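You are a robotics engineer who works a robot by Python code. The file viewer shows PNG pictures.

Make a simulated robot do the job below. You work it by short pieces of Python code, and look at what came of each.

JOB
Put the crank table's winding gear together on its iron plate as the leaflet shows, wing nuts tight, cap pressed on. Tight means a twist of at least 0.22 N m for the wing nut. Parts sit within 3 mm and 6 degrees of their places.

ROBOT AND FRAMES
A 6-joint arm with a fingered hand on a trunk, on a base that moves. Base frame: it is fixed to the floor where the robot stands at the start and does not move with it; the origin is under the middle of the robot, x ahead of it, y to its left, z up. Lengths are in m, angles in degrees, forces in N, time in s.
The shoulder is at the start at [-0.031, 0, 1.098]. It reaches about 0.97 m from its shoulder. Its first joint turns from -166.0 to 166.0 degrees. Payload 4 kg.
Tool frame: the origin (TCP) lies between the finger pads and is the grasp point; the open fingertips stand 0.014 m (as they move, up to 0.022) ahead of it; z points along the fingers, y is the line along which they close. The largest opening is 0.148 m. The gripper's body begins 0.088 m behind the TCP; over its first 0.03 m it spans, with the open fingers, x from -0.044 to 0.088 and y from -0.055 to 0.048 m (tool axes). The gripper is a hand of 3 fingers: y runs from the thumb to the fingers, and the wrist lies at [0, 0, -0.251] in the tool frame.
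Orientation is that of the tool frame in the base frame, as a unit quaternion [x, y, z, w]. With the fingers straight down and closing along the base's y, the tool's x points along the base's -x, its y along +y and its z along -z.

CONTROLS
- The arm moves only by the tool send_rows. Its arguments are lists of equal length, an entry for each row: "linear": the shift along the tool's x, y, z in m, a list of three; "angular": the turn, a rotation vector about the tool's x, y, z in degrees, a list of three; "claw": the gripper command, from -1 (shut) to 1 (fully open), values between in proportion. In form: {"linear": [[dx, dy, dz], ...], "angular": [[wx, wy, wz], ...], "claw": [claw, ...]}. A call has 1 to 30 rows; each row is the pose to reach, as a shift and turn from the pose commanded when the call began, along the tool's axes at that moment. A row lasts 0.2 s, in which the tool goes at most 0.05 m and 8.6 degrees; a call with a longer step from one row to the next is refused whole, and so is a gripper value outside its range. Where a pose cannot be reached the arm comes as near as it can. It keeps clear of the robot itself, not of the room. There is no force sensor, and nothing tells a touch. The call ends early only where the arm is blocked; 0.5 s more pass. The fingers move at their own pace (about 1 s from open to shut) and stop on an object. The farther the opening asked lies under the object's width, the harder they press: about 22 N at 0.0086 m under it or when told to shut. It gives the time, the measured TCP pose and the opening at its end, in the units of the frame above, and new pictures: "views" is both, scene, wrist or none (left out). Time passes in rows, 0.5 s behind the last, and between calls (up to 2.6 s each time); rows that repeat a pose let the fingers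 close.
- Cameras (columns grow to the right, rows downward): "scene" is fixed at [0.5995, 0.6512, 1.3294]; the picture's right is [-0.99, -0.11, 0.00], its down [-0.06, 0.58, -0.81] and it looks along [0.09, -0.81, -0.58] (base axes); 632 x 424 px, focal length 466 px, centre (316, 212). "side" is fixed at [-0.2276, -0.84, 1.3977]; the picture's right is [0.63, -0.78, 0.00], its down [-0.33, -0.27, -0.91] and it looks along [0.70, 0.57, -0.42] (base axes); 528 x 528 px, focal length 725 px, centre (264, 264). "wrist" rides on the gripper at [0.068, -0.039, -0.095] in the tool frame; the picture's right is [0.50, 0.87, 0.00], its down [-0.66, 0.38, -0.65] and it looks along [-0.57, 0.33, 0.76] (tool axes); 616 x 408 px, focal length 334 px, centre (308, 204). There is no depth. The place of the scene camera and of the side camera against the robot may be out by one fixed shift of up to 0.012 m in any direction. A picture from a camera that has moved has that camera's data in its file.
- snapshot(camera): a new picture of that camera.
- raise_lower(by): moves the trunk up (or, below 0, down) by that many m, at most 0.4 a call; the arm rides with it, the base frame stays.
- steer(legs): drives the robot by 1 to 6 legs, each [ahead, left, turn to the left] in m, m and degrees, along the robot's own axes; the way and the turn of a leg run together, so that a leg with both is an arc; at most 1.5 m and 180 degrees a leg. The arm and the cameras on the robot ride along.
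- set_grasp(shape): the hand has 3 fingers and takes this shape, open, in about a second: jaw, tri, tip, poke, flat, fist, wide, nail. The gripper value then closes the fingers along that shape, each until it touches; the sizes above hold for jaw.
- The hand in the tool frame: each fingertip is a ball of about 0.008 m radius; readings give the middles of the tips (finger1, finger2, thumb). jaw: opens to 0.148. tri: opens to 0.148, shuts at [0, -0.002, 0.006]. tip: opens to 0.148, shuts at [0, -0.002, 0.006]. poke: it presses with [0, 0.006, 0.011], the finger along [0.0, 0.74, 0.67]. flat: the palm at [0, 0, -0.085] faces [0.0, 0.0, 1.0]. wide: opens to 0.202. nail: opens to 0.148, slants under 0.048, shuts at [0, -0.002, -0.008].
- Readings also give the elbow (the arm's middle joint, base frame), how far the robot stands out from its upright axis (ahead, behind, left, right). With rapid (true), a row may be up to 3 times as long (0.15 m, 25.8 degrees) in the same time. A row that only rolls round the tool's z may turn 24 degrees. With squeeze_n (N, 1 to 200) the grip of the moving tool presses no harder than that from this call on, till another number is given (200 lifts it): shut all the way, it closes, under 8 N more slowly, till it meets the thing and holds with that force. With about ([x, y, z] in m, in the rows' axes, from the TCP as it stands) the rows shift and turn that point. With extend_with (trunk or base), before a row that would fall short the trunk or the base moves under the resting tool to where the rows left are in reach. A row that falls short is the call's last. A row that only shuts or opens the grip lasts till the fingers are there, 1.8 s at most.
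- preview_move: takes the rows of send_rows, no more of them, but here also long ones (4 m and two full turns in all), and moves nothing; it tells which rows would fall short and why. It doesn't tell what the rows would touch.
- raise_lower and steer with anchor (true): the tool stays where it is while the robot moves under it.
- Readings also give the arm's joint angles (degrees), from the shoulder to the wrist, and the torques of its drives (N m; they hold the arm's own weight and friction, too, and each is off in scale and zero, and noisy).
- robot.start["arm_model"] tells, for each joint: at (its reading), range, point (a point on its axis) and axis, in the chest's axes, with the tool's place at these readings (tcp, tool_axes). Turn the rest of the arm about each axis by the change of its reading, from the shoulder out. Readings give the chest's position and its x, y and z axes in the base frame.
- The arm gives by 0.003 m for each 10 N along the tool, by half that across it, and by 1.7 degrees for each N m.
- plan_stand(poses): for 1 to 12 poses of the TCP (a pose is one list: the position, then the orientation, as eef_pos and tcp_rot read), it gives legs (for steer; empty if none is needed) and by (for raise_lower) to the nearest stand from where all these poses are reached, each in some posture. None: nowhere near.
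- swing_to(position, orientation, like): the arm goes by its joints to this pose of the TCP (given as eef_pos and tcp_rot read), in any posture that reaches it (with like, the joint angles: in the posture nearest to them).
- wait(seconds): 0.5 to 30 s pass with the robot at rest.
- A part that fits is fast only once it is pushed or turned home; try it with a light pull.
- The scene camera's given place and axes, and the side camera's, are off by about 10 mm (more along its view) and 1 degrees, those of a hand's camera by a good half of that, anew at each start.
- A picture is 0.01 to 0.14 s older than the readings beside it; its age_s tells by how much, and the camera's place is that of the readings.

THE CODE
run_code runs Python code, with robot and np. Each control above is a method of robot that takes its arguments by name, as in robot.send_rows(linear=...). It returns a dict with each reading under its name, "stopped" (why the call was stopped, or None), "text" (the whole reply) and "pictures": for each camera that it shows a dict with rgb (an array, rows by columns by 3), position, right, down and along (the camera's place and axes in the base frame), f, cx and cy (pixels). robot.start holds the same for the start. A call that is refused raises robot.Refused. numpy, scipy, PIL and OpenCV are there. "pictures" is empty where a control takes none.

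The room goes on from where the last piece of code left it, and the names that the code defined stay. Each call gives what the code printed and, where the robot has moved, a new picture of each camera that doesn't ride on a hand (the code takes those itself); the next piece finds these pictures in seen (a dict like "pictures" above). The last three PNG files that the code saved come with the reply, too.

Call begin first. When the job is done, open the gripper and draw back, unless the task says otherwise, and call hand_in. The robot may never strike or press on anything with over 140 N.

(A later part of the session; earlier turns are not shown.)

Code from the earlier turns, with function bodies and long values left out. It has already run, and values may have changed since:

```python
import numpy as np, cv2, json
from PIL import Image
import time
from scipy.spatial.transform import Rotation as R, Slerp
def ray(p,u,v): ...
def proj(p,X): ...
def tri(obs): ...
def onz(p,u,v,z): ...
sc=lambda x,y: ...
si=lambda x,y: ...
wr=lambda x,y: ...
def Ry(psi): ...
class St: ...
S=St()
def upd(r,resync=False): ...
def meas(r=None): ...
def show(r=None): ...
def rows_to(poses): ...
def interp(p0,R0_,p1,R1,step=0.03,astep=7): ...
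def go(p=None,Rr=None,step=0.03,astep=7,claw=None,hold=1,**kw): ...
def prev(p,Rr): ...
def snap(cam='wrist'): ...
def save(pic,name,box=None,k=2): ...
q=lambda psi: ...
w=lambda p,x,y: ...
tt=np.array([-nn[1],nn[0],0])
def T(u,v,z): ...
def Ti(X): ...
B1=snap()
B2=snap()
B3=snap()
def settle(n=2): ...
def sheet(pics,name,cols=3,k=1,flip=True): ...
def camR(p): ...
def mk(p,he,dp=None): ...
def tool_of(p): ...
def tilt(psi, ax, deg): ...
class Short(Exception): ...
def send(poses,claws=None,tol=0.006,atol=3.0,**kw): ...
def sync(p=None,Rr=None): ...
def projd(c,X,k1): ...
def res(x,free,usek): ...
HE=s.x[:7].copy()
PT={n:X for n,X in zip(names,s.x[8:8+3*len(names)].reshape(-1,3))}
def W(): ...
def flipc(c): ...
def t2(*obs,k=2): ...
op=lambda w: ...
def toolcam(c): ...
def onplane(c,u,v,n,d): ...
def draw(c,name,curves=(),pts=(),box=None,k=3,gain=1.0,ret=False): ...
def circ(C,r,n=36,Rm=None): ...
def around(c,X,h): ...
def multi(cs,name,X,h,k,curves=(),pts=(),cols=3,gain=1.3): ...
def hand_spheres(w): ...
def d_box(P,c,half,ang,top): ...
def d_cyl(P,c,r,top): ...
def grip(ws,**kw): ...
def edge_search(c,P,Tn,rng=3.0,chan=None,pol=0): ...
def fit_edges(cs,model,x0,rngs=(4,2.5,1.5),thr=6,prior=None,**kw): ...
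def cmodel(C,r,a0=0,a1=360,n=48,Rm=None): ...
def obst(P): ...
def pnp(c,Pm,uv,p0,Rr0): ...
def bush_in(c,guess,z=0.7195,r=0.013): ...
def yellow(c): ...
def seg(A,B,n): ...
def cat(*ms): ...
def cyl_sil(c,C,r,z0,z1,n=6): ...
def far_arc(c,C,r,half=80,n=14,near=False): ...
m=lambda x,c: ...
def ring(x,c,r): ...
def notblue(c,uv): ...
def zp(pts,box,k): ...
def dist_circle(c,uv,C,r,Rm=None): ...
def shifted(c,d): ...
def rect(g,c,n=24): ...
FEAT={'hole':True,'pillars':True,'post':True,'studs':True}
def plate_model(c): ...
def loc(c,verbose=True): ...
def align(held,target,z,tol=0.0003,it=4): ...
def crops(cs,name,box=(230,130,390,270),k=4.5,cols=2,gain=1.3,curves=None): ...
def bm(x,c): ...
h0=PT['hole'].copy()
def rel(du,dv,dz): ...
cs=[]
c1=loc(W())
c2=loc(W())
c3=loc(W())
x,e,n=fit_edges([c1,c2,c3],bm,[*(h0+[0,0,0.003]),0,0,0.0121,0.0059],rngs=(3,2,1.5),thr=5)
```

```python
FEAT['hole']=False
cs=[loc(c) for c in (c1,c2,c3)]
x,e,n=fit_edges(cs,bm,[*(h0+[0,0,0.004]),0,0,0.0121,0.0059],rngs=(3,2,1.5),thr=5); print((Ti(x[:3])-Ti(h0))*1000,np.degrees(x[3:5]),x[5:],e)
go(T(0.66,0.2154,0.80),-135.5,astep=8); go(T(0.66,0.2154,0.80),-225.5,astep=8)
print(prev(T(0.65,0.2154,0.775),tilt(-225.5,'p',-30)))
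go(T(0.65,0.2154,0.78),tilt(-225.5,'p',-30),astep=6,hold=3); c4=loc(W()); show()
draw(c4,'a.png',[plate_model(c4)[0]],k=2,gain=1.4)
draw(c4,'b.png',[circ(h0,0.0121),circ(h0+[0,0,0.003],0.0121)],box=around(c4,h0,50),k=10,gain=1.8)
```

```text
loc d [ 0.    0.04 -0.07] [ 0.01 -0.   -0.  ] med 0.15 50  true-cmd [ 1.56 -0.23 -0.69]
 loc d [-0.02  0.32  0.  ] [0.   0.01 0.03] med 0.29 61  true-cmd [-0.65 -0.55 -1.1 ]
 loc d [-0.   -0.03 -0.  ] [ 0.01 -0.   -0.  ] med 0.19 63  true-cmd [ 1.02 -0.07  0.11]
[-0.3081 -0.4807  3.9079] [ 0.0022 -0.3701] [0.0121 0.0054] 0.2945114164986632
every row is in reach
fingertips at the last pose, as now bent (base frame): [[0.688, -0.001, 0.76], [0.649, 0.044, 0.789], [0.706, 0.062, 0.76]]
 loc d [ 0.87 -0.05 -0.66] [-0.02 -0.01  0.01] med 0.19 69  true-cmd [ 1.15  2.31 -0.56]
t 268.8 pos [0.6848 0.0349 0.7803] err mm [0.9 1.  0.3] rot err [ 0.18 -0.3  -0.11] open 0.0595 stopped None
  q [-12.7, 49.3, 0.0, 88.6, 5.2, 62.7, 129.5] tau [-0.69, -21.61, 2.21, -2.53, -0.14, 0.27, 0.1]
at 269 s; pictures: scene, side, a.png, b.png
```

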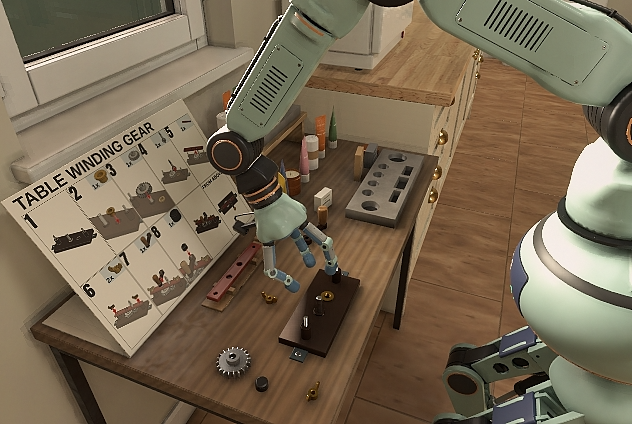

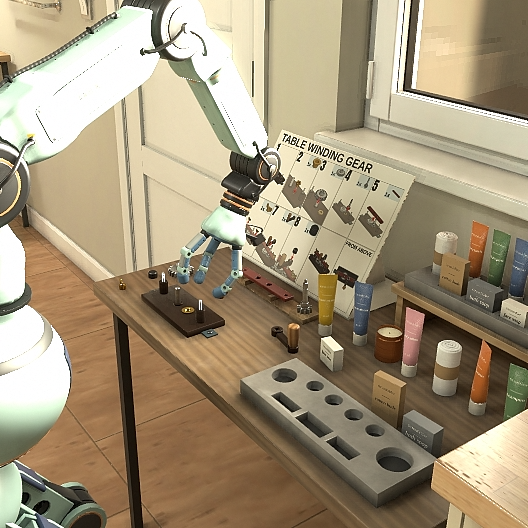

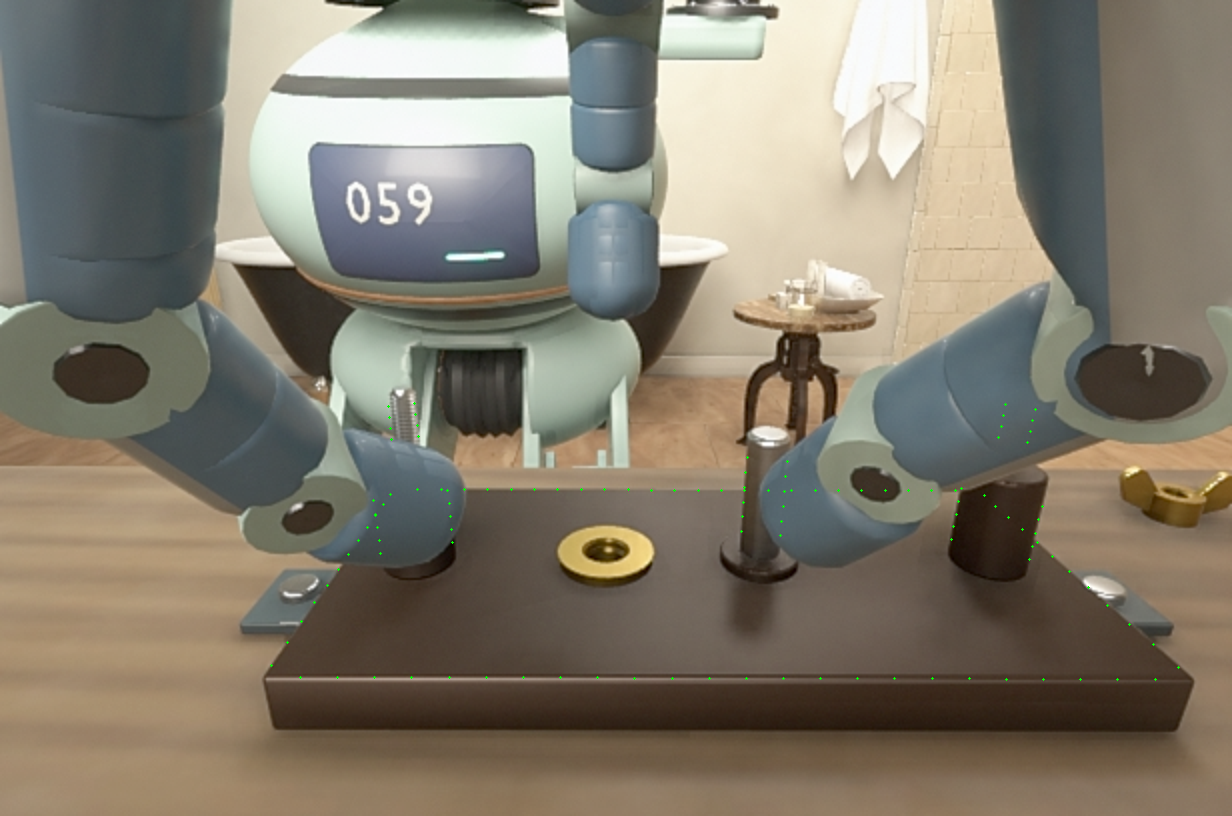

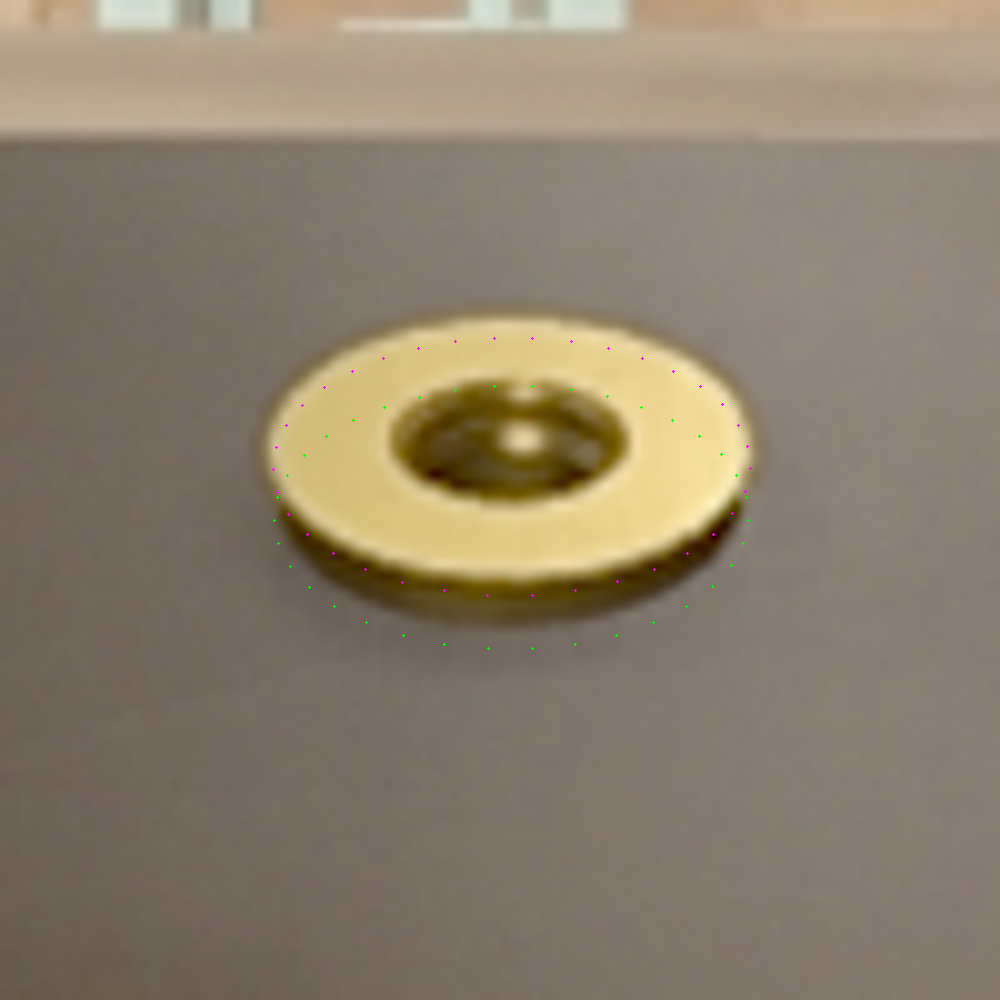

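```python
pb=np.array([*PT['post'][:2],0.7218])
draw(c4,'a.png',[circ(h0,0.0121,72),circ(pb,0.0098,72),circ([*PT['studL'][:2],0.7218],0.0089,72)],box=(270,240,530,305),k=6,gain=2.0)
def zfit(c,C,r,z0):
    x,e,n=fit_edges([c],lambda x,c:far_arc(c,[C[0],C[1],x[0]],r,half=45,near=True),[z0],rngs=(1.5,1.2),thr=2); return round((x[0]-0.7218)*1000,2),round(e,2),n
print('bush under',zfit(c4,h0,0.0121,0.723),'bush top',zfit(c4,h0,0.0121,0.726))
print('collar foot',zfit(c4,pb,0.0098,0.7222),'collar top',zfit(c4,pb,0.0098,0.7255))
print('pillar foot',zfit(c4,PT['studL'],0.0089,0.7222),zfit(c4,PT['studR'],0.0089,0.7222))
```

```text
bush under (np.float64(1.27), np.float64(0.24), 14) bush top (np.float64(3.86), np.float64(0.07), 14)
collar foot (np.float64(1.03), np.float64(0.17), 14) collar top (np.float64(3.14), np.float64(0.19), 9)
pillar foot (np.float64(0.97), np.float64(0.05), 14) (np.float64(0.85), np.float64(0.11), 14)
at 269 s; pictures: a.png
```

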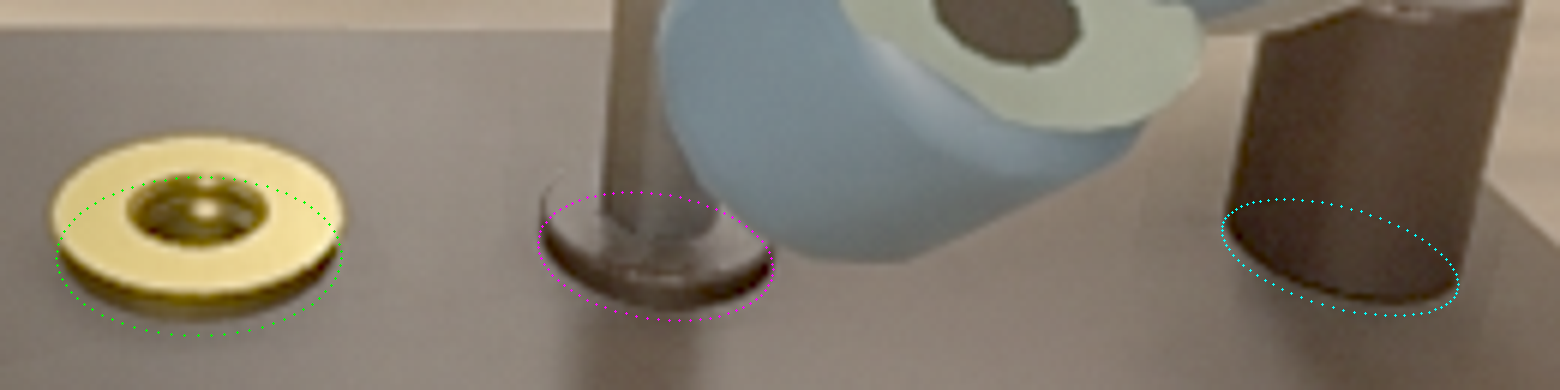

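```python
ZP=0.7228
go(T(0.68,0.28,0.83),-225.5,astep=6,claw=op(0.09),squeeze_n=8)
GW=[]
go(T(0.715,0.398,0.79),-225.5,hold=3); GW.append(W())
go(T(0.706,0.41,0.79),-135.5,astep=8,hold=3); GW.append(W())
go(T(0.69,0.398,0.79),-45.5,astep=8,hold=3); GW.append(W())
go(T(0.706,0.385,0.79),44.5,astep=8,hold=3); GW.append(W())
go(T(0.69,0.398,0.79),-45.5,astep=8)
go(T(0.68,0.398,0.785),tilt(-45.5,'p',-22),astep=6,hold=3); GW.append(W()); show()
go(T(0.70,0.398,0.81),-45.5,astep=6)
g0=T(0.7063,0.3977,0.7305)
multi(GW,'a.png',g0-[0,0,0.01],75,3.3,[circ(g0,0.011)],gain=1.3)
```

```text
t 285.5 pos [0.7616 0.2019 0.7858] err mm [-0.   0.1  0.8] rot err [0.07 0.   0.22] open 0.0891 stopped None
  q [-40.0, 40.8, 0.0, 109.8, -76.7, 19.7, 51.7] tau [-2.29, -18.32, 1.48, -2.31, -0.14, 0.06, 0.04]
at 287 s; pictures: scene, side, a.png
```

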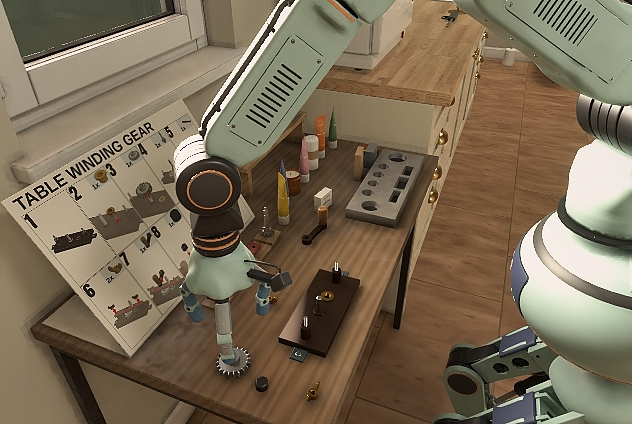

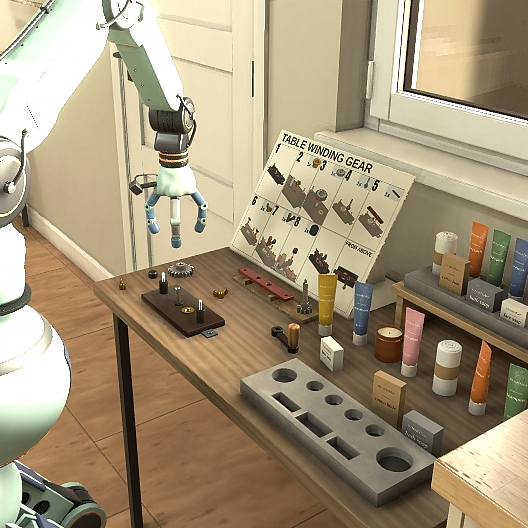

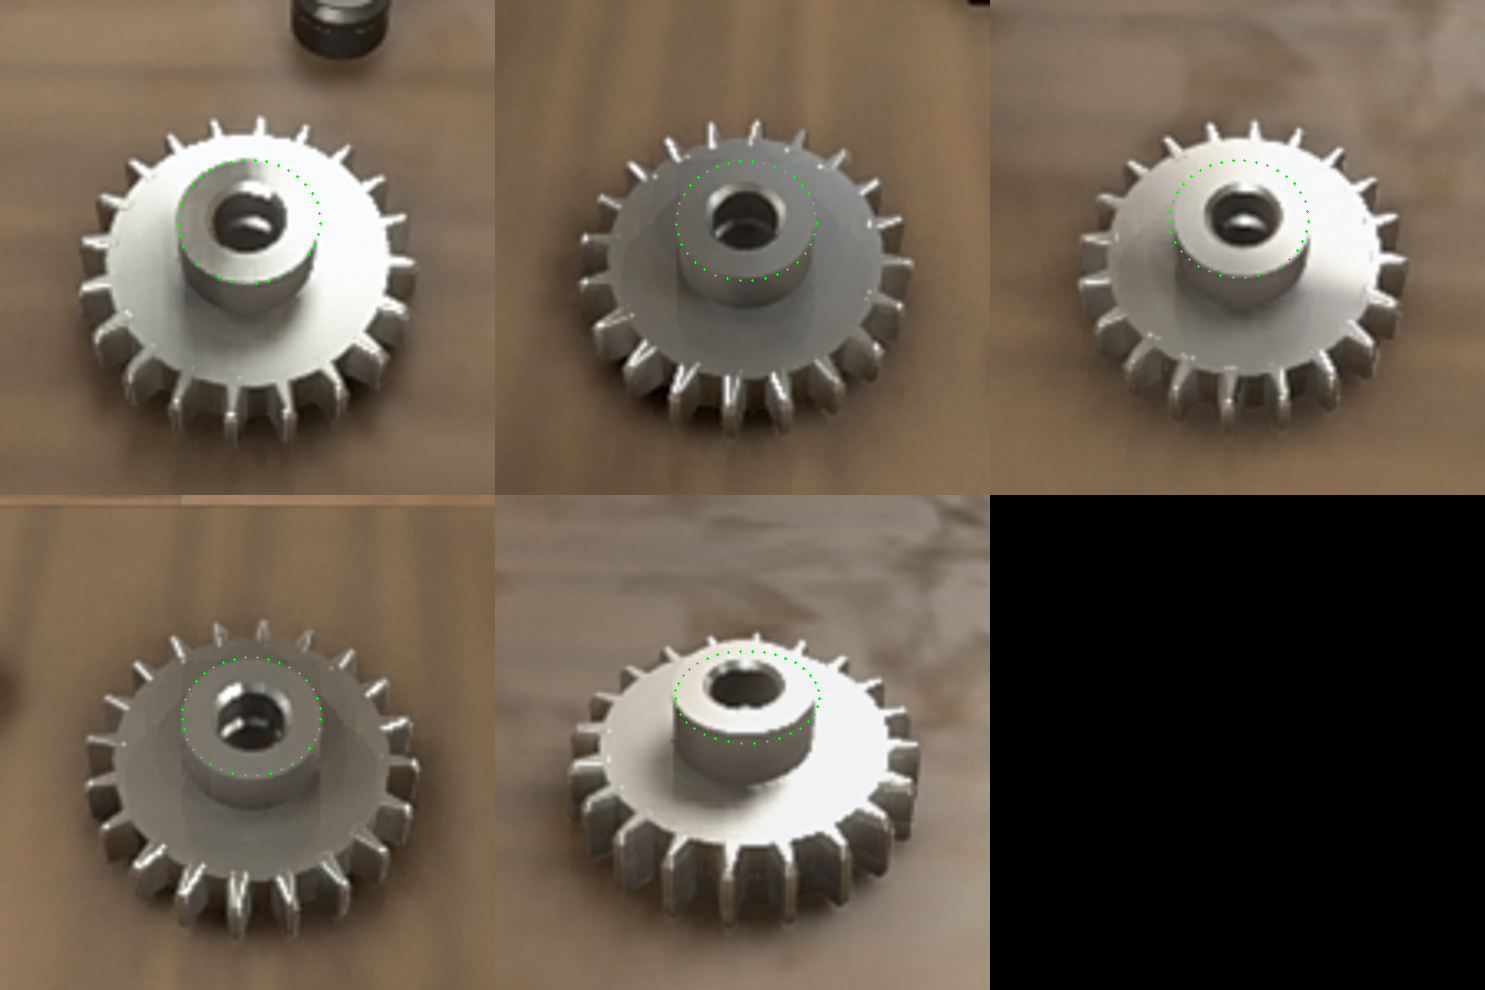

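```python
x,e,n=fit_edges(GW,lambda x,c:cat(far_arc(c,x[:3],x[3],half=70,near=True),cmodel(x[:3],x[4],n=24)),[*g0,0.011,0.006],rngs=(3,2,1.5)); print(Ti(x[:3]),x[3:],e,n); g0=x[:3].copy()
multi(GW,'b.png',g0-[0,0,0.01],75,3.3,[circ(g0,0.011),circ(g0-[0,0,0.010],0.023),circ(g0-[0,0,0.022],0.0283)],gain=1.3)
go([g0[0],g0[1],0.77],-45.5,claw=op(0.072),hold=2); go([g0[0],g0[1],0.74],step=0.008,hold=2); c=W()
y,e,n=fit_edges([c],lambda y,c:cat(far_arc(c,[y[0],y[1],g0[2]],0.011,half=70,near=True),cmodel([y[0],y[1],g0[2]],x[4],n=24)),g0[:2],rngs=(5,3,2)); 
d=np.array([*y,0])-c['tp']; d[2]=0; print(Ti(d)*1000,Ti(c['tp']))
draw(c,'a.png',[circ([*y,g0[2]],0.011)],k=2)
```

```text
[0.7064 0.3971 0.7295] [0.0106 0.0053] 0.2787360106855975 145
[-0.4965 -0.7801  0.    ] [0.7073 0.3985 0.7411]
at 289 s; pictures: scene, side, b.png, a.png
```

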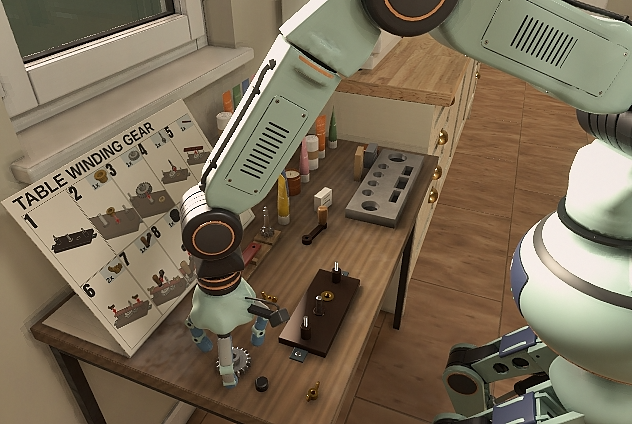

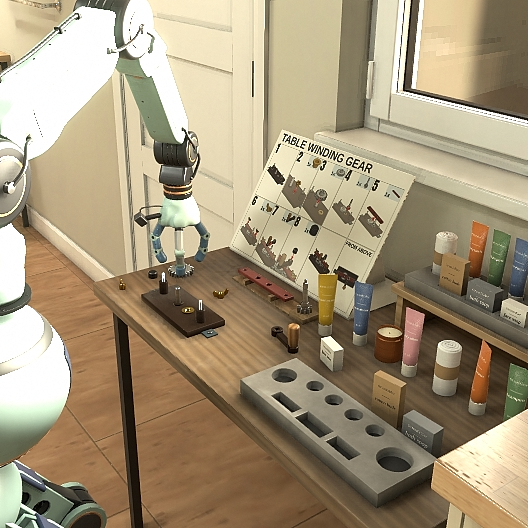

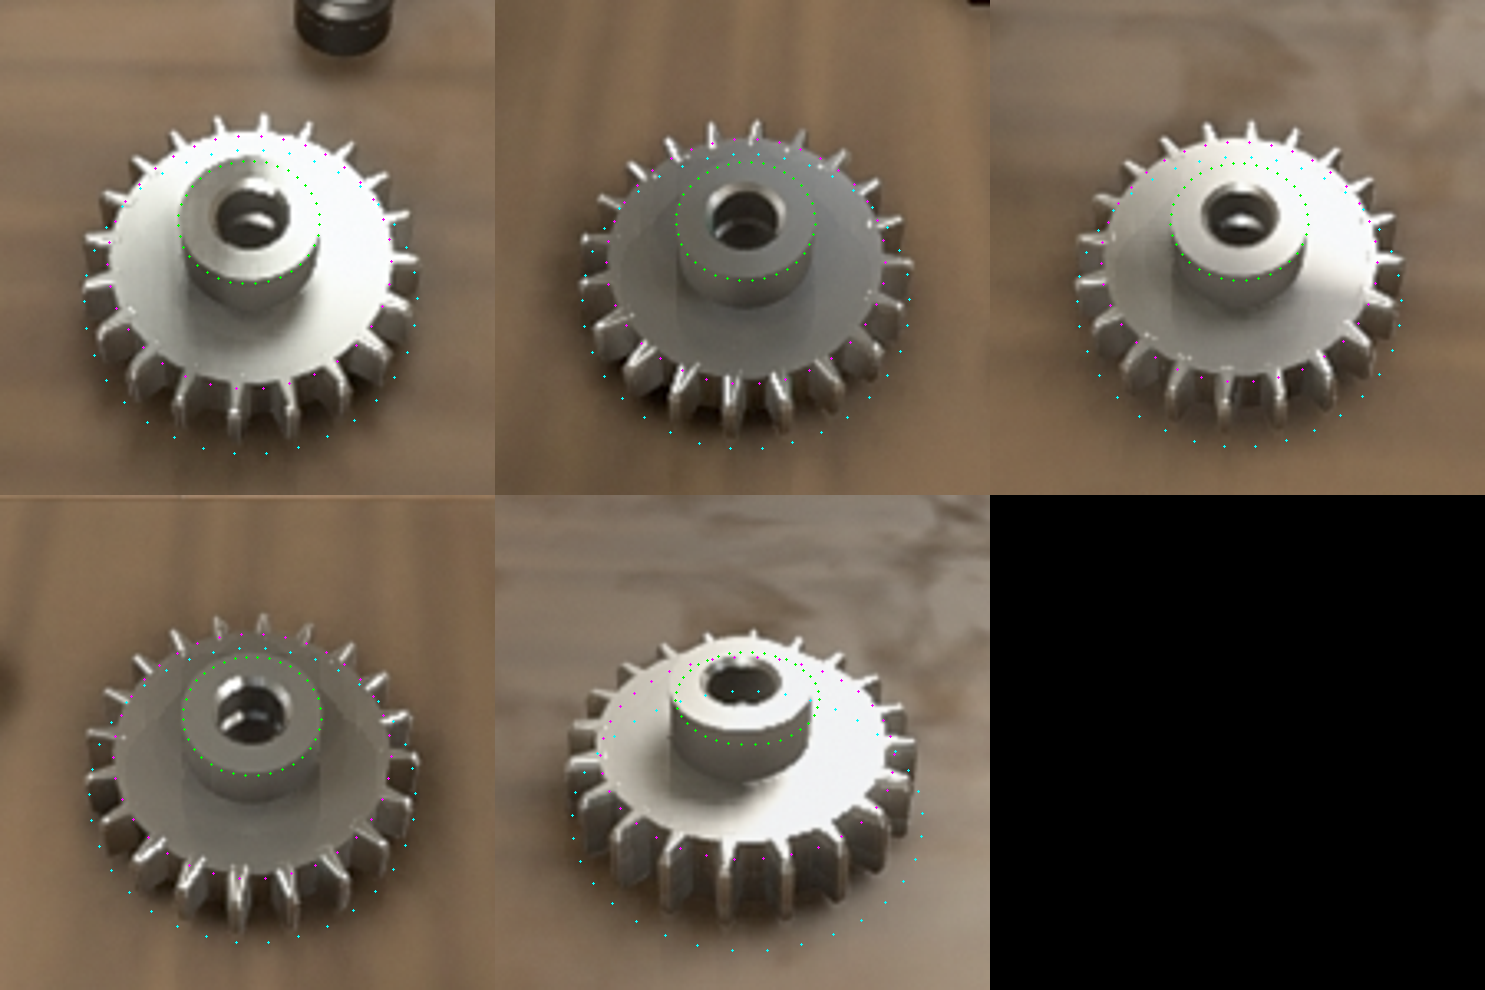

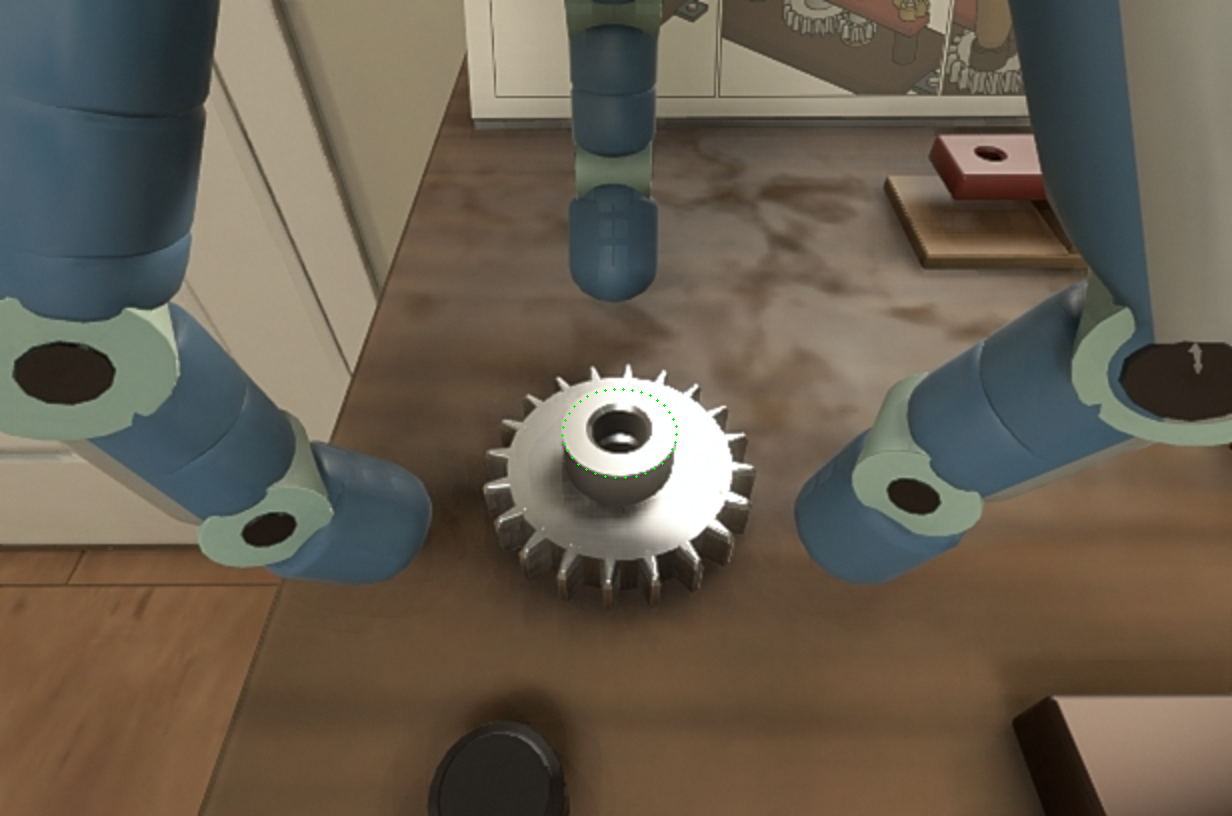

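```python
def raw2c(p,he,dp=None):
    p=dict(p); p['tp'],p['tR']=tool_of(p); c=mk(p,he,dp); return flipc(c)
ALL=[raw2c(p,HE) for p in S.log if p['cam']=='wrist' and p['id']>=6]
# leaflet plane
Lo=T(0.853,0.46,0.708); Lx=-tt; Ly=T(0.149,0,0.26); Ly/=np.linalg.norm(Ly); PXM=0.0008
gx,gy=np.meshgrid(np.arange(0,0.42,PXM),np.arange(0,0.30,PXM))
GP=Lo+gx[...,None]*Lx+gy[...,None]*Ly
def rectify(c):
    d=GP-c['position']; z=d@c['along']; uv=proj(c,GP.reshape(-1,3)).reshape(*gx.shape,2).astype(np.float32); uv[z<0.02]=-99
    g=cv2.cvtColor(c['rgb'],cv2.COLOR_RGB2GRAY).astype(np.float32)
    a=cv2.GaussianBlur(c['rgb'],(0,0),1.5).astype(int); m=1-cv2.dilate((((a[...,2]-a[...,0]>8)|(a[...,1]-a[...,0]>6))).astype(np.uint8),np.ones((7,7),np.uint8))
    return cv2.remap(g,uv[...,0],uv[...,1],cv2.INTER_CUBIC),cv2.remap(m,uv[...,0],uv[...,1],cv2.INTER_NEAREST,borderValue=0)
RE=[rectify(c) for c in ALL]
idx=[i for i,(g,m) in enumerate(RE) if m.mean()>0.04]; print(len(ALL),len(idx))
refs=[i for i in idx if ALL[i]['id'] in (B1['id'],B2['id'],B3['id'])]
tracks=[]; hw=14; sr=7; taken=[]
for ri in refs:
    g,m=RE[ri]; mm=cv2.erode(m,np.ones((2*hw+3,2*hw+3),np.uint8),borderValue=0)
    for (x,y) in cv2.goodFeaturesToTrack(g,80,0.05,16,mask=mm,blockSize=9)[:,0].astype(int):
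        if any(abs(x-a)<14 and abs(y-b)<14 for a,b in taken): continue
        if x<hw+sr or y<hw+sr or x>=gx.shape[1]-hw-sr or y>=gx.shape[0]-hw-sr: continue
        tp_=cv2.GaussianBlur(g,(0,0),0.9)[y-hw:y+hw+1,x-hw:x+hw+1]; ob=[]
        for i in idx:
            g2,m2=RE[i]
            if m2[y-hw-2:y+hw+3,x-hw-2:x+hw+3].min()==0: continue
            rr=cv2.matchTemplate(g2[y-hw-sr:y+hw+sr+1,x-hw-sr:x+hw+sr+1],tp_,cv2.TM_CCOEFF_NORMED); j,k=np.unravel_index(rr.argmax(),rr.shape)
            if rr[j,k]<0.88 or min(j,k)==0 or max(j,k)==2*sr: continue
            dx=0.5*(rr[j,k-1]-rr[j,k+1])/(rr[j,k-1]-2*rr[j,k]+rr[j,k+1]); dy=0.5*(rr[j-1,k]-rr[j+1,k])/(rr[j-1,k]-2*rr[j,k]+rr[j+1,k])
            ob.append((i,proj(ALL[i],Lo+(x+k-sr+dx)*PXM*Lx+(y+j-sr+dy)*PXM*Ly)))
        if len(ob)>=4: tracks.append((Lo+x*PXM*Lx+y*PXM*Ly,ob)); taken.append((x,y))
print(len(tracks),sum(len(t[1]) for t in tracks),sorted({ALL[i]['id'] for t in tracks for i,_ in t[1]}))
Image.fromarray(np.clip(RE[refs[0]][0][::-1],0,255).astype(np.uint8)).save('a.png')
```

```text
128 54
71 627 [6, 7, 8, 9, 10, 11, 12, 13, 14, 16, 18, 20, 24, 25, 26, 27, 28, 32, 33, 35, 36, 37, 42, 45, 46, 47, 48, 50, 75, 101, 112, 113, 130, 134, 136, 137]
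at 289 s; pictures: a.png
```

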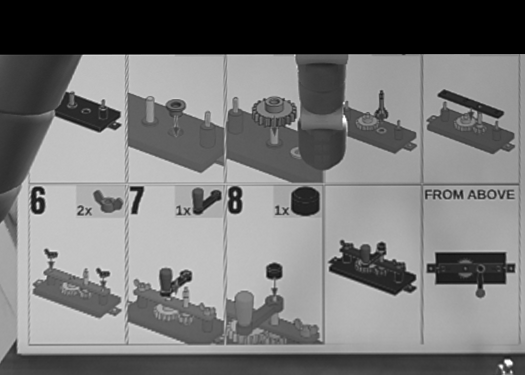

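```python
from scipy.sparse import lil_matrix
G0=np.array([0.5765,0.6592,0.1481,0.332,0.7219,0.0018,0.7105, 0.6183,0.3124,0.6185,0.1675,0.6184,0.2542,0.00873,0.00476,0.003])
def pm2(g,c,sides=None):
    u0,u1,v0,v1,z,sk,zb=g[:7]
    Q=[T(u0,v0,0),T(u1,v0,0),T(u1,v1,0),T(u0,v1,0)]; C=np.mean(Q,0); cs_,sn=np.cos(sk),np.sin(sk); M=np.array([[cs_,-sn,0],[sn,cs_,0],[0,0,1]]); Q=[C+M@(p-C) for p in Q]
    out=[]
    for i in range(4):
        A,B=Q[i],Q[(i+1)%4]; o=np.cross(B-A,[0,0,1]); near=(c['position0']-A)@o>0
        zz=np.array([0,0,zb if near else z]); out.append(seg(A+zz,B+zz,20 if i%2 else 10))
    out+= [cyl_sil(c,T(g[7],g[8],0),g[13],0.727,0.743,4),cyl_sil(c,T(g[9],g[10],0),g[13],0.727,0.743,4),cyl_sil(c,T(g[11],g[12],0),g[14],0.732,0.752,4),cyl_sil(c,T(g[7],g[8],0),g[15],0.756,0.765,3),cyl_sil(c,T(g[9],g[10],0),g[15],0.756,0.765,3)]
    return cat(*out)
for c in ALL: c['position0']=c['position'].copy()
pe={}
last=None
for i,c in enumerate(ALL):
    if np.linalg.norm(c['position']-h0)>0.42: continue
    if last is not None and np.linalg.norm(c['position']-last)<0.008: continue
    P,Tn=pm2(G0,c); dd=(P-c['position'])@c['along']
    if dd.min()<0.03: continue
    ok=notblue(c,proj(c,P)); uv,n,st=edge_search(c,P,Tn,3.5); k=ok&(st>5)
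    if k.sum()>30: pe[i]=(uv,n,k); last=c['position']
ims=sorted(set(pe)|{i for t in tracks for i,_ in t[1]}); print(len(pe),len(ims))
tob={i:[] for i in ims}
for j,(X,ob) in enumerate(tracks):
    for i,uv in ob: tob[i].append((j,*uv))
tob={i:np.array(v).reshape(-1,3) for i,v in tob.items()}
NG=len(G0);NT=len(tracks)
def cam_adj(c,dhe,dp):
    Rc=camR(c); dR=R.from_rotvec(dp[3:]); pos=c['tp']+dp[:3]+dR.apply(c['position']-c['tp']); Rc=dR*Rc
    M=(Rc*R.from_rotvec(dhe[3:6])).as_matrix()
    return dict(position=pos+Rc.apply(dhe[:3]),position0=c['position0'],right=M[:,0],down=M[:,1],along=M[:,2],f=c['f']*(1+dhe[6]),cx=307.5,cy=203.5)
def pjd(c,X,k1):
    d=X-c['position']; z=d@c['along']; x=d@c['right']/z;y=d@c['down']/z; g=1+k1*(x*x+y*y)
    return np.stack([c['cx']+c['f']*x*g,c['cy']+c['f']*y*g],-1)
PRI=np.array([0.0005,0.0005,0.0005,0.0004,0.0004,0.0008])
def imres(i,gl,X,dp):
    c=cam_adj(ALL[i],gl[:7],dp); r=[]
    if i in pe:
        uv,n,k=pe[i]; r.append(((pjd(c,pm2(gl[8:],c)[0],gl[7])-uv)*n).sum(1)[k]/0.35)
    t=tob[i]
    if len(t): r.append((pjd(c,X[t[:,0].astype(int)],gl[7])-t[:,1:]).ravel()/0.25)
    return np.concatenate(r)
def solve(fixk,gl,X,D,iters=6):
    ng=len(gl); N=ng+3*NT+6*len(ims)
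    for it in range(iters):
        Hh=np.zeros((N,N)); b=np.zeros(N); allr=[]
        for a,i in enumerate(ims):
            r0=imres(i,gl,X,D[a]); cols=[];J=[]
            for j in range(ng):
                if j>=8 and i not in pe: continue
                g2=gl.copy(); g2[j]+=1e-6; J.append((imres(i,g2,X,D[a])-r0)/1e-6); cols.append(j)
            for j in range(6):
                d2=D[a].copy(); d2[j]+=1e-6; J.append((imres(i,gl,X,d2)-r0)/1e-6); cols.append(ng+3*NT+6*a+j)
            t=tob[i]
            if len(t):
                o=len(r0)-2*len(t)
                for ax in range(3):
                    X2=X.copy(); X2[:,ax]+=1e-6; dr=(imres(i,gl,X2,D[a])-r0)/1e-6
                    for m_,j in enumerate(t[:,0].astype(int)):
                        v=np.zeros(len(r0)); v[o+2*m_:o+2*m_+2]=dr[o+2*m_:o+2*m_+2]; J.append(v); cols.append(ng+3*j+ax)
            J=np.array(J).T; w_=1/(1+(r0/1.5)**2); cols=np.array(cols)
            Hh[np.ix_(cols,cols)]+=J.T@(J*w_[:,None]); b[cols]+=J.T@(w_*r0); allr.append(r0)
            sl=ng+3*NT+6*a+np.arange(6); Hh[sl,sl]+=1/PRI**2; b[sl]+=D[a]/PRI**2
        for j in fixk: Hh[j,j]+=1e16; b[j]+=1e16*gl[j]
        Hh+=np.eye(N)*1e2
        dx=-np.linalg.solve(Hh,b); gl=gl+dx[:ng]; X=X+dx[ng:ng+3*NT].reshape(-1,3); D=D+dx[ng+3*NT:].reshape(-1,6)
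    sd=np.sqrt(np.diag(np.linalg.inv(Hh))[:ng]); ar=np.concatenate(allr)
    print('med',np.median(abs(ar)),'cost',np.log1p((ar/1.5)**2).sum(),'dhe mm',gl[:3]*1000,'deg',np.degrees(gl[3:6]),'f,k',gl[6:8],'\n sd',sd[:3]*1000,np.degrees(sd[3:6]),sd[6:8],'\n',gl[8:],'\n pose sd',D.std(0)*[1e3,1e3,1e3,57,57,57])
    return gl,X,D
gl0=np.concatenate([np.zeros(8),G0]); X0_=np.array([t[0] for t in tracks]); D0=np.zeros((len(ims),6))
t0=time.time(); A1=solve([6,7],gl0,X0_,D0); print(time.time()-t0); A2=solve([],*A1,iters=4)
```

```text
39 58
med 0.4234832094478722 cost 1931.8798007866426 dhe mm [ 0.0415 -0.0199  0.0787] deg [ 0.119  -0.0004 -0.1147] f,k [-0.  0.] 
 sd [0.118  0.2543 0.2953] [0.0195 0.024  0.0255] [0. 0.] 
 [0.5768 0.6592 0.1488 0.3316 0.7236 0.0028 0.7101 0.6181 0.3121 0.6188 0.1683 0.6184 0.2543 0.0087 0.0049 0.003 ] 
 pose sd [0.4153 0.5109 0.5221 0.0073 0.0074 0.0372]
19.507131099700928
med 0.4191903669279782 cost 1928.7699576427426 dhe mm [ 0.082  -0.1551  0.491 ] deg [ 0.1013 -0.007  -0.1101] f,k [-0.0021  0.0004] 
 sd [0.1182 0.2571 0.3338] [0.0202 0.0242 0.0256] [0.0007 0.0005] 
 [0.5768 0.6592 0.1489 0.3316 0.7236 0.0027 0.7102 0.6181 0.3121 0.6188 0.1683 0.6184 0.2543 0.0087 0.0049 0.003 ] 
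 pose sd [0.4146 0.501  0.5187 0.0072 0.0073 0.0361]
at 289 s; pictures: none, as the robot has not moved
```

```python
GL=A1[0]; PG=GL[8:].copy(); DHE=GL[:7].copy()
def fixc(c):
    c=dict(c); c['position0']=c['position']; c.update(cam_adj(c,DHE,np.zeros(6))); c.pop('_g',None); return c
W0=W
def W(): return fixc(W0())
ZP=0.7236; ZT=0.7101
PT['studL']=T(0.6181,0.3121,0.7695);PT['studR']=T(0.6187,0.1682,0.7695);PT['post']=T(0.6184,0.2543,0.757);PT['hole']=T(0.6185,0.2154,ZP); h0=PT['hole']
MASK=[None]
def plate_model(c):
    P,Tn=pm2(PG,c); k=np.ones(len(P),bool)
    if not FEAT['pillars']: k[60:76]=False
    if not FEAT['post']: k[76:84]=False
    if not FEAT['studs']: k[84:]=False
    return P[k],Tn[k]
for cc in (c1,c2,c3,c4): loc(fixc(shifted(cc,np.zeros(6))))
go(S.p+d,hold=1)
op0=S.last['opening']
for z in [0.731,0.728,0.7265,0.725]:
    r=go([S.p[0],S.p[1],z],step=0.004,hold=1); c=W(); print(z,r['opening'],Ti(c['tp']),r['joint torques'][1])
    if abs(r['opening']-op0)>0.00015: break
c0=c
r=grip([0.066,0.061,0.056,0.05,0.04,0.0,0,0],squeeze_n=12); print(r['opening'],r['fingertips']); c1=W()
r=go(S.p+[0,0,0.015],step=0.004,hold=2); print(r['opening'],r['fingertips']); c2=W()
crops([c0,c1,c2],'a.png',box=(180,100,440,300),k=2.8,gain=1.1)
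```

```text
loc d [-0.01  1.41  1.48] [ 0.01 -0.   -0.01] med 0.24 41  true-cmd [1.55 1.14 0.86]
 loc d [0.22 0.95 0.81] [-0.   -0.    0.03] med 0.28 48  true-cmd [-0.41  0.08 -0.3 ]
 loc d [0.35 0.55 0.59] [ 0.01 -0.01  0.04] med 0.08 54  true-cmd [1.37 0.51 0.7 ]
 loc d [-0.24 -0.    0.54] [-0.    0.17  0.  ] med 0.17 56  true-cmd [ 0.91  2.3  -0.02]
0.731 0.0723 [0.7072 0.3968 0.7312] -22.15
0.728 0.0723 [0.7069 0.397  0.7287] -21.88
0.7265 0.0723 [0.7059 0.3971 0.7265] -22.53
0.725 0.0723 [0.7068 0.3977 0.7257] -22.24
0.0515 [[0.0257, 0.0162, 0.0053], [-0.0266, 0.0162, 0.0056], [-0.0002, -0.0346, 0.0062]]
0.0519 [[0.0261, 0.0149, 0.0045], [-0.0264, 0.0146, 0.0056], [0.0005, -0.0348, 0.0058]]
at 296 s; pictures: scene, side, a.png
```

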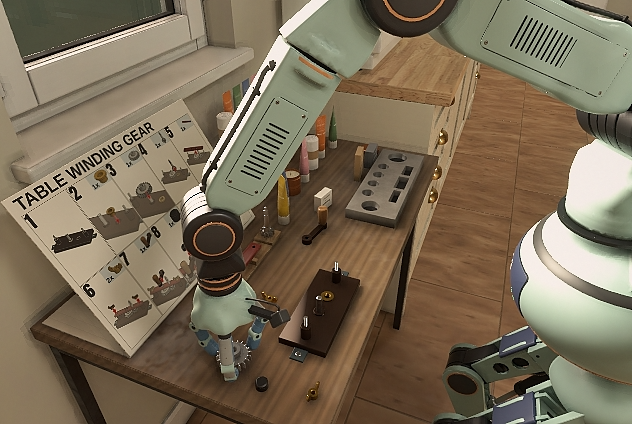

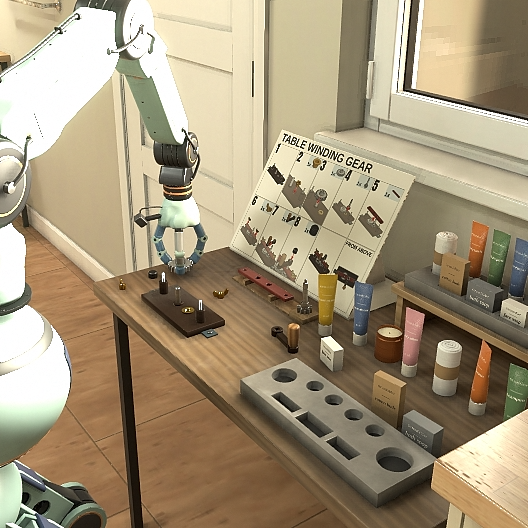

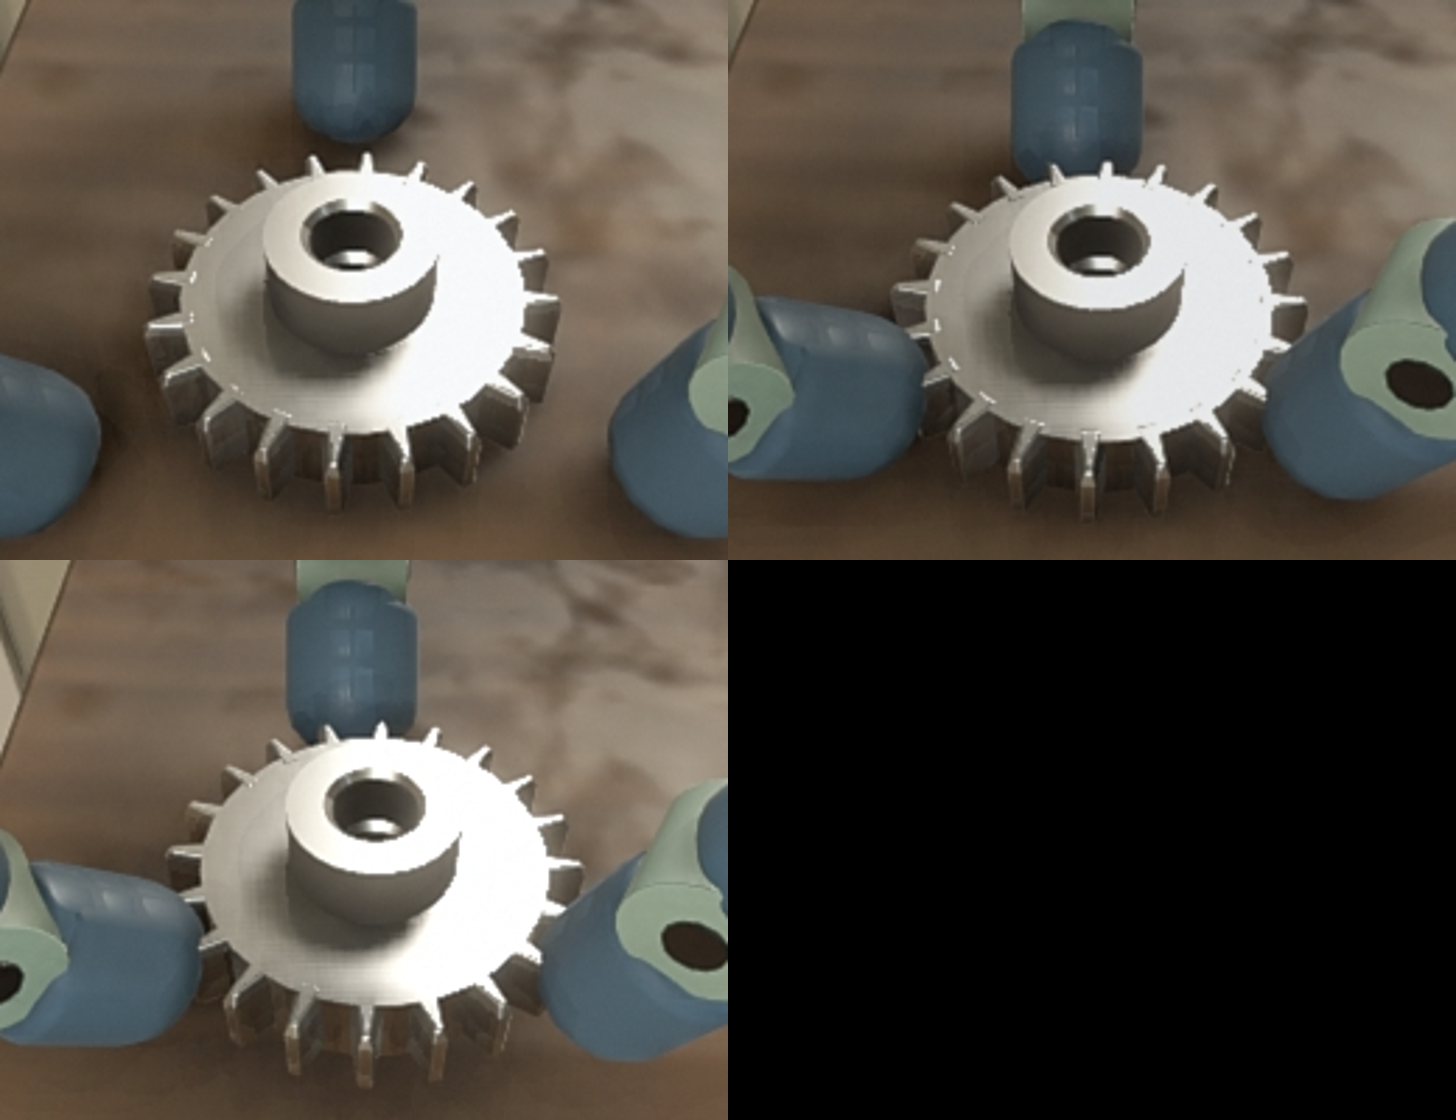

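```python
GWf=[fixc(c) for c in GW]
def wm(C,Rm,dm,c):
    rh,rb,rr,h1=dm; dn=Rm.apply([0,0,-h1]) if Rm is not None else np.array([0,0,-h1])
    d=np.asarray(C)[:2]-c['position'][:2]; a=np.degrees(np.arctan2(d[1],d[0]))
    return cat(cmodel(C,rh,a+95,a+265,20,Rm),cmodel(C,rb,n=24,Rm=Rm),cmodel(C+dn,rr,n=100,Rm=Rm),cmodel(C+dn,rh,a+130,a+230,10,Rm))
x,e,n=fit_edges(GWf+[c0,c1],lambda x,c:wm(x[:3],None,x[3:],c),[*g0[:2],0.7315,0.0108,0.006,0.0227,0.010],rngs=(3,2,1.5),thr=8); print(Ti(x[:3]),x[3:],e,n)
go([S.p[0],S.p[1],0.81],step=0.015); go([*PT['post'][:2],0.81],step=0.02); r=go([*PT['post'][:2],0.79],step=0.01,hold=3); c3=loc(W())
for zt in [x[2]]:
    y,e,n=fit_edges([c0],lambda y,c:wm(np.array([y[0],y[1],zt]),None,y[2:],c),[*x[:2],*x[3:]],rngs=(3,2,1.5),thr=8); dm=y[2:]; print('dims',dm,e,'pre-grasp in tool',c0['tR'].inv().apply(np.array([y[0],y[1],zt])-c0['tp'])*1000)
for c in (c1,c2,c3):
    y0=c['tp']+c['right']*0.0025+[0,0,0.006]
    y,e,n=fit_edges([c],lambda y,c:wm(y[:3],R.from_rotvec([y[3],y[4],0]),dm,c),[*y0,0,0],rngs=(5,3,2,1.5),thr=8); Rm=R.from_rotvec([y[3],y[4],0])
    top=c['tR'].inv().apply(y[:3]-c['tp']); bot=c['tR'].inv().apply(y[:3]+Rm.apply([0,0,-(zt-ZT)])-c['tp'])
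    print(top*1000,bot*1000,Ti(np.degrees(Rm.as_rotvec())),e,n)
draw(c3,'a.png',[wm(y[:3],Rm,dm,c3)[0],plate_model(c3)[0]],k=2.4,gain=1.1)
```

```text
[0.7064 0.3971 0.7306] [0.0108 0.0052 0.0226 0.009 ] 0.3976645185571711 689
 loc d [0.37 0.02 0.13] [ 0.   -0.    0.03] med 0.2 78  true-cmd [1.32 0.84 0.47]
dims [0.0113 0.0063 0.023  0.0101] 0.1884899640339816 pre-grasp in tool [-0.5438  1.1236 -4.8742]
[-0.7712 -1.5434 -4.9816] [-0.8196 -1.6029 15.5441] [ 0.0453 -0.0102  0.    ] 0.15004600924389572 125
[-0.6472 -2.2195 -4.7293] [-0.7362 -2.1666 15.7962] [ 0.2182 -0.4165  0.    ] 0.14694269055083398 126
[-0.1479 -2.7506 -7.7854] [ 1.6339 -3.8346 12.6342] [-0.4606  5.8465  0.    ] 0.4180476504157429 39
at 302 s; pictures: scene, side, a.png
```

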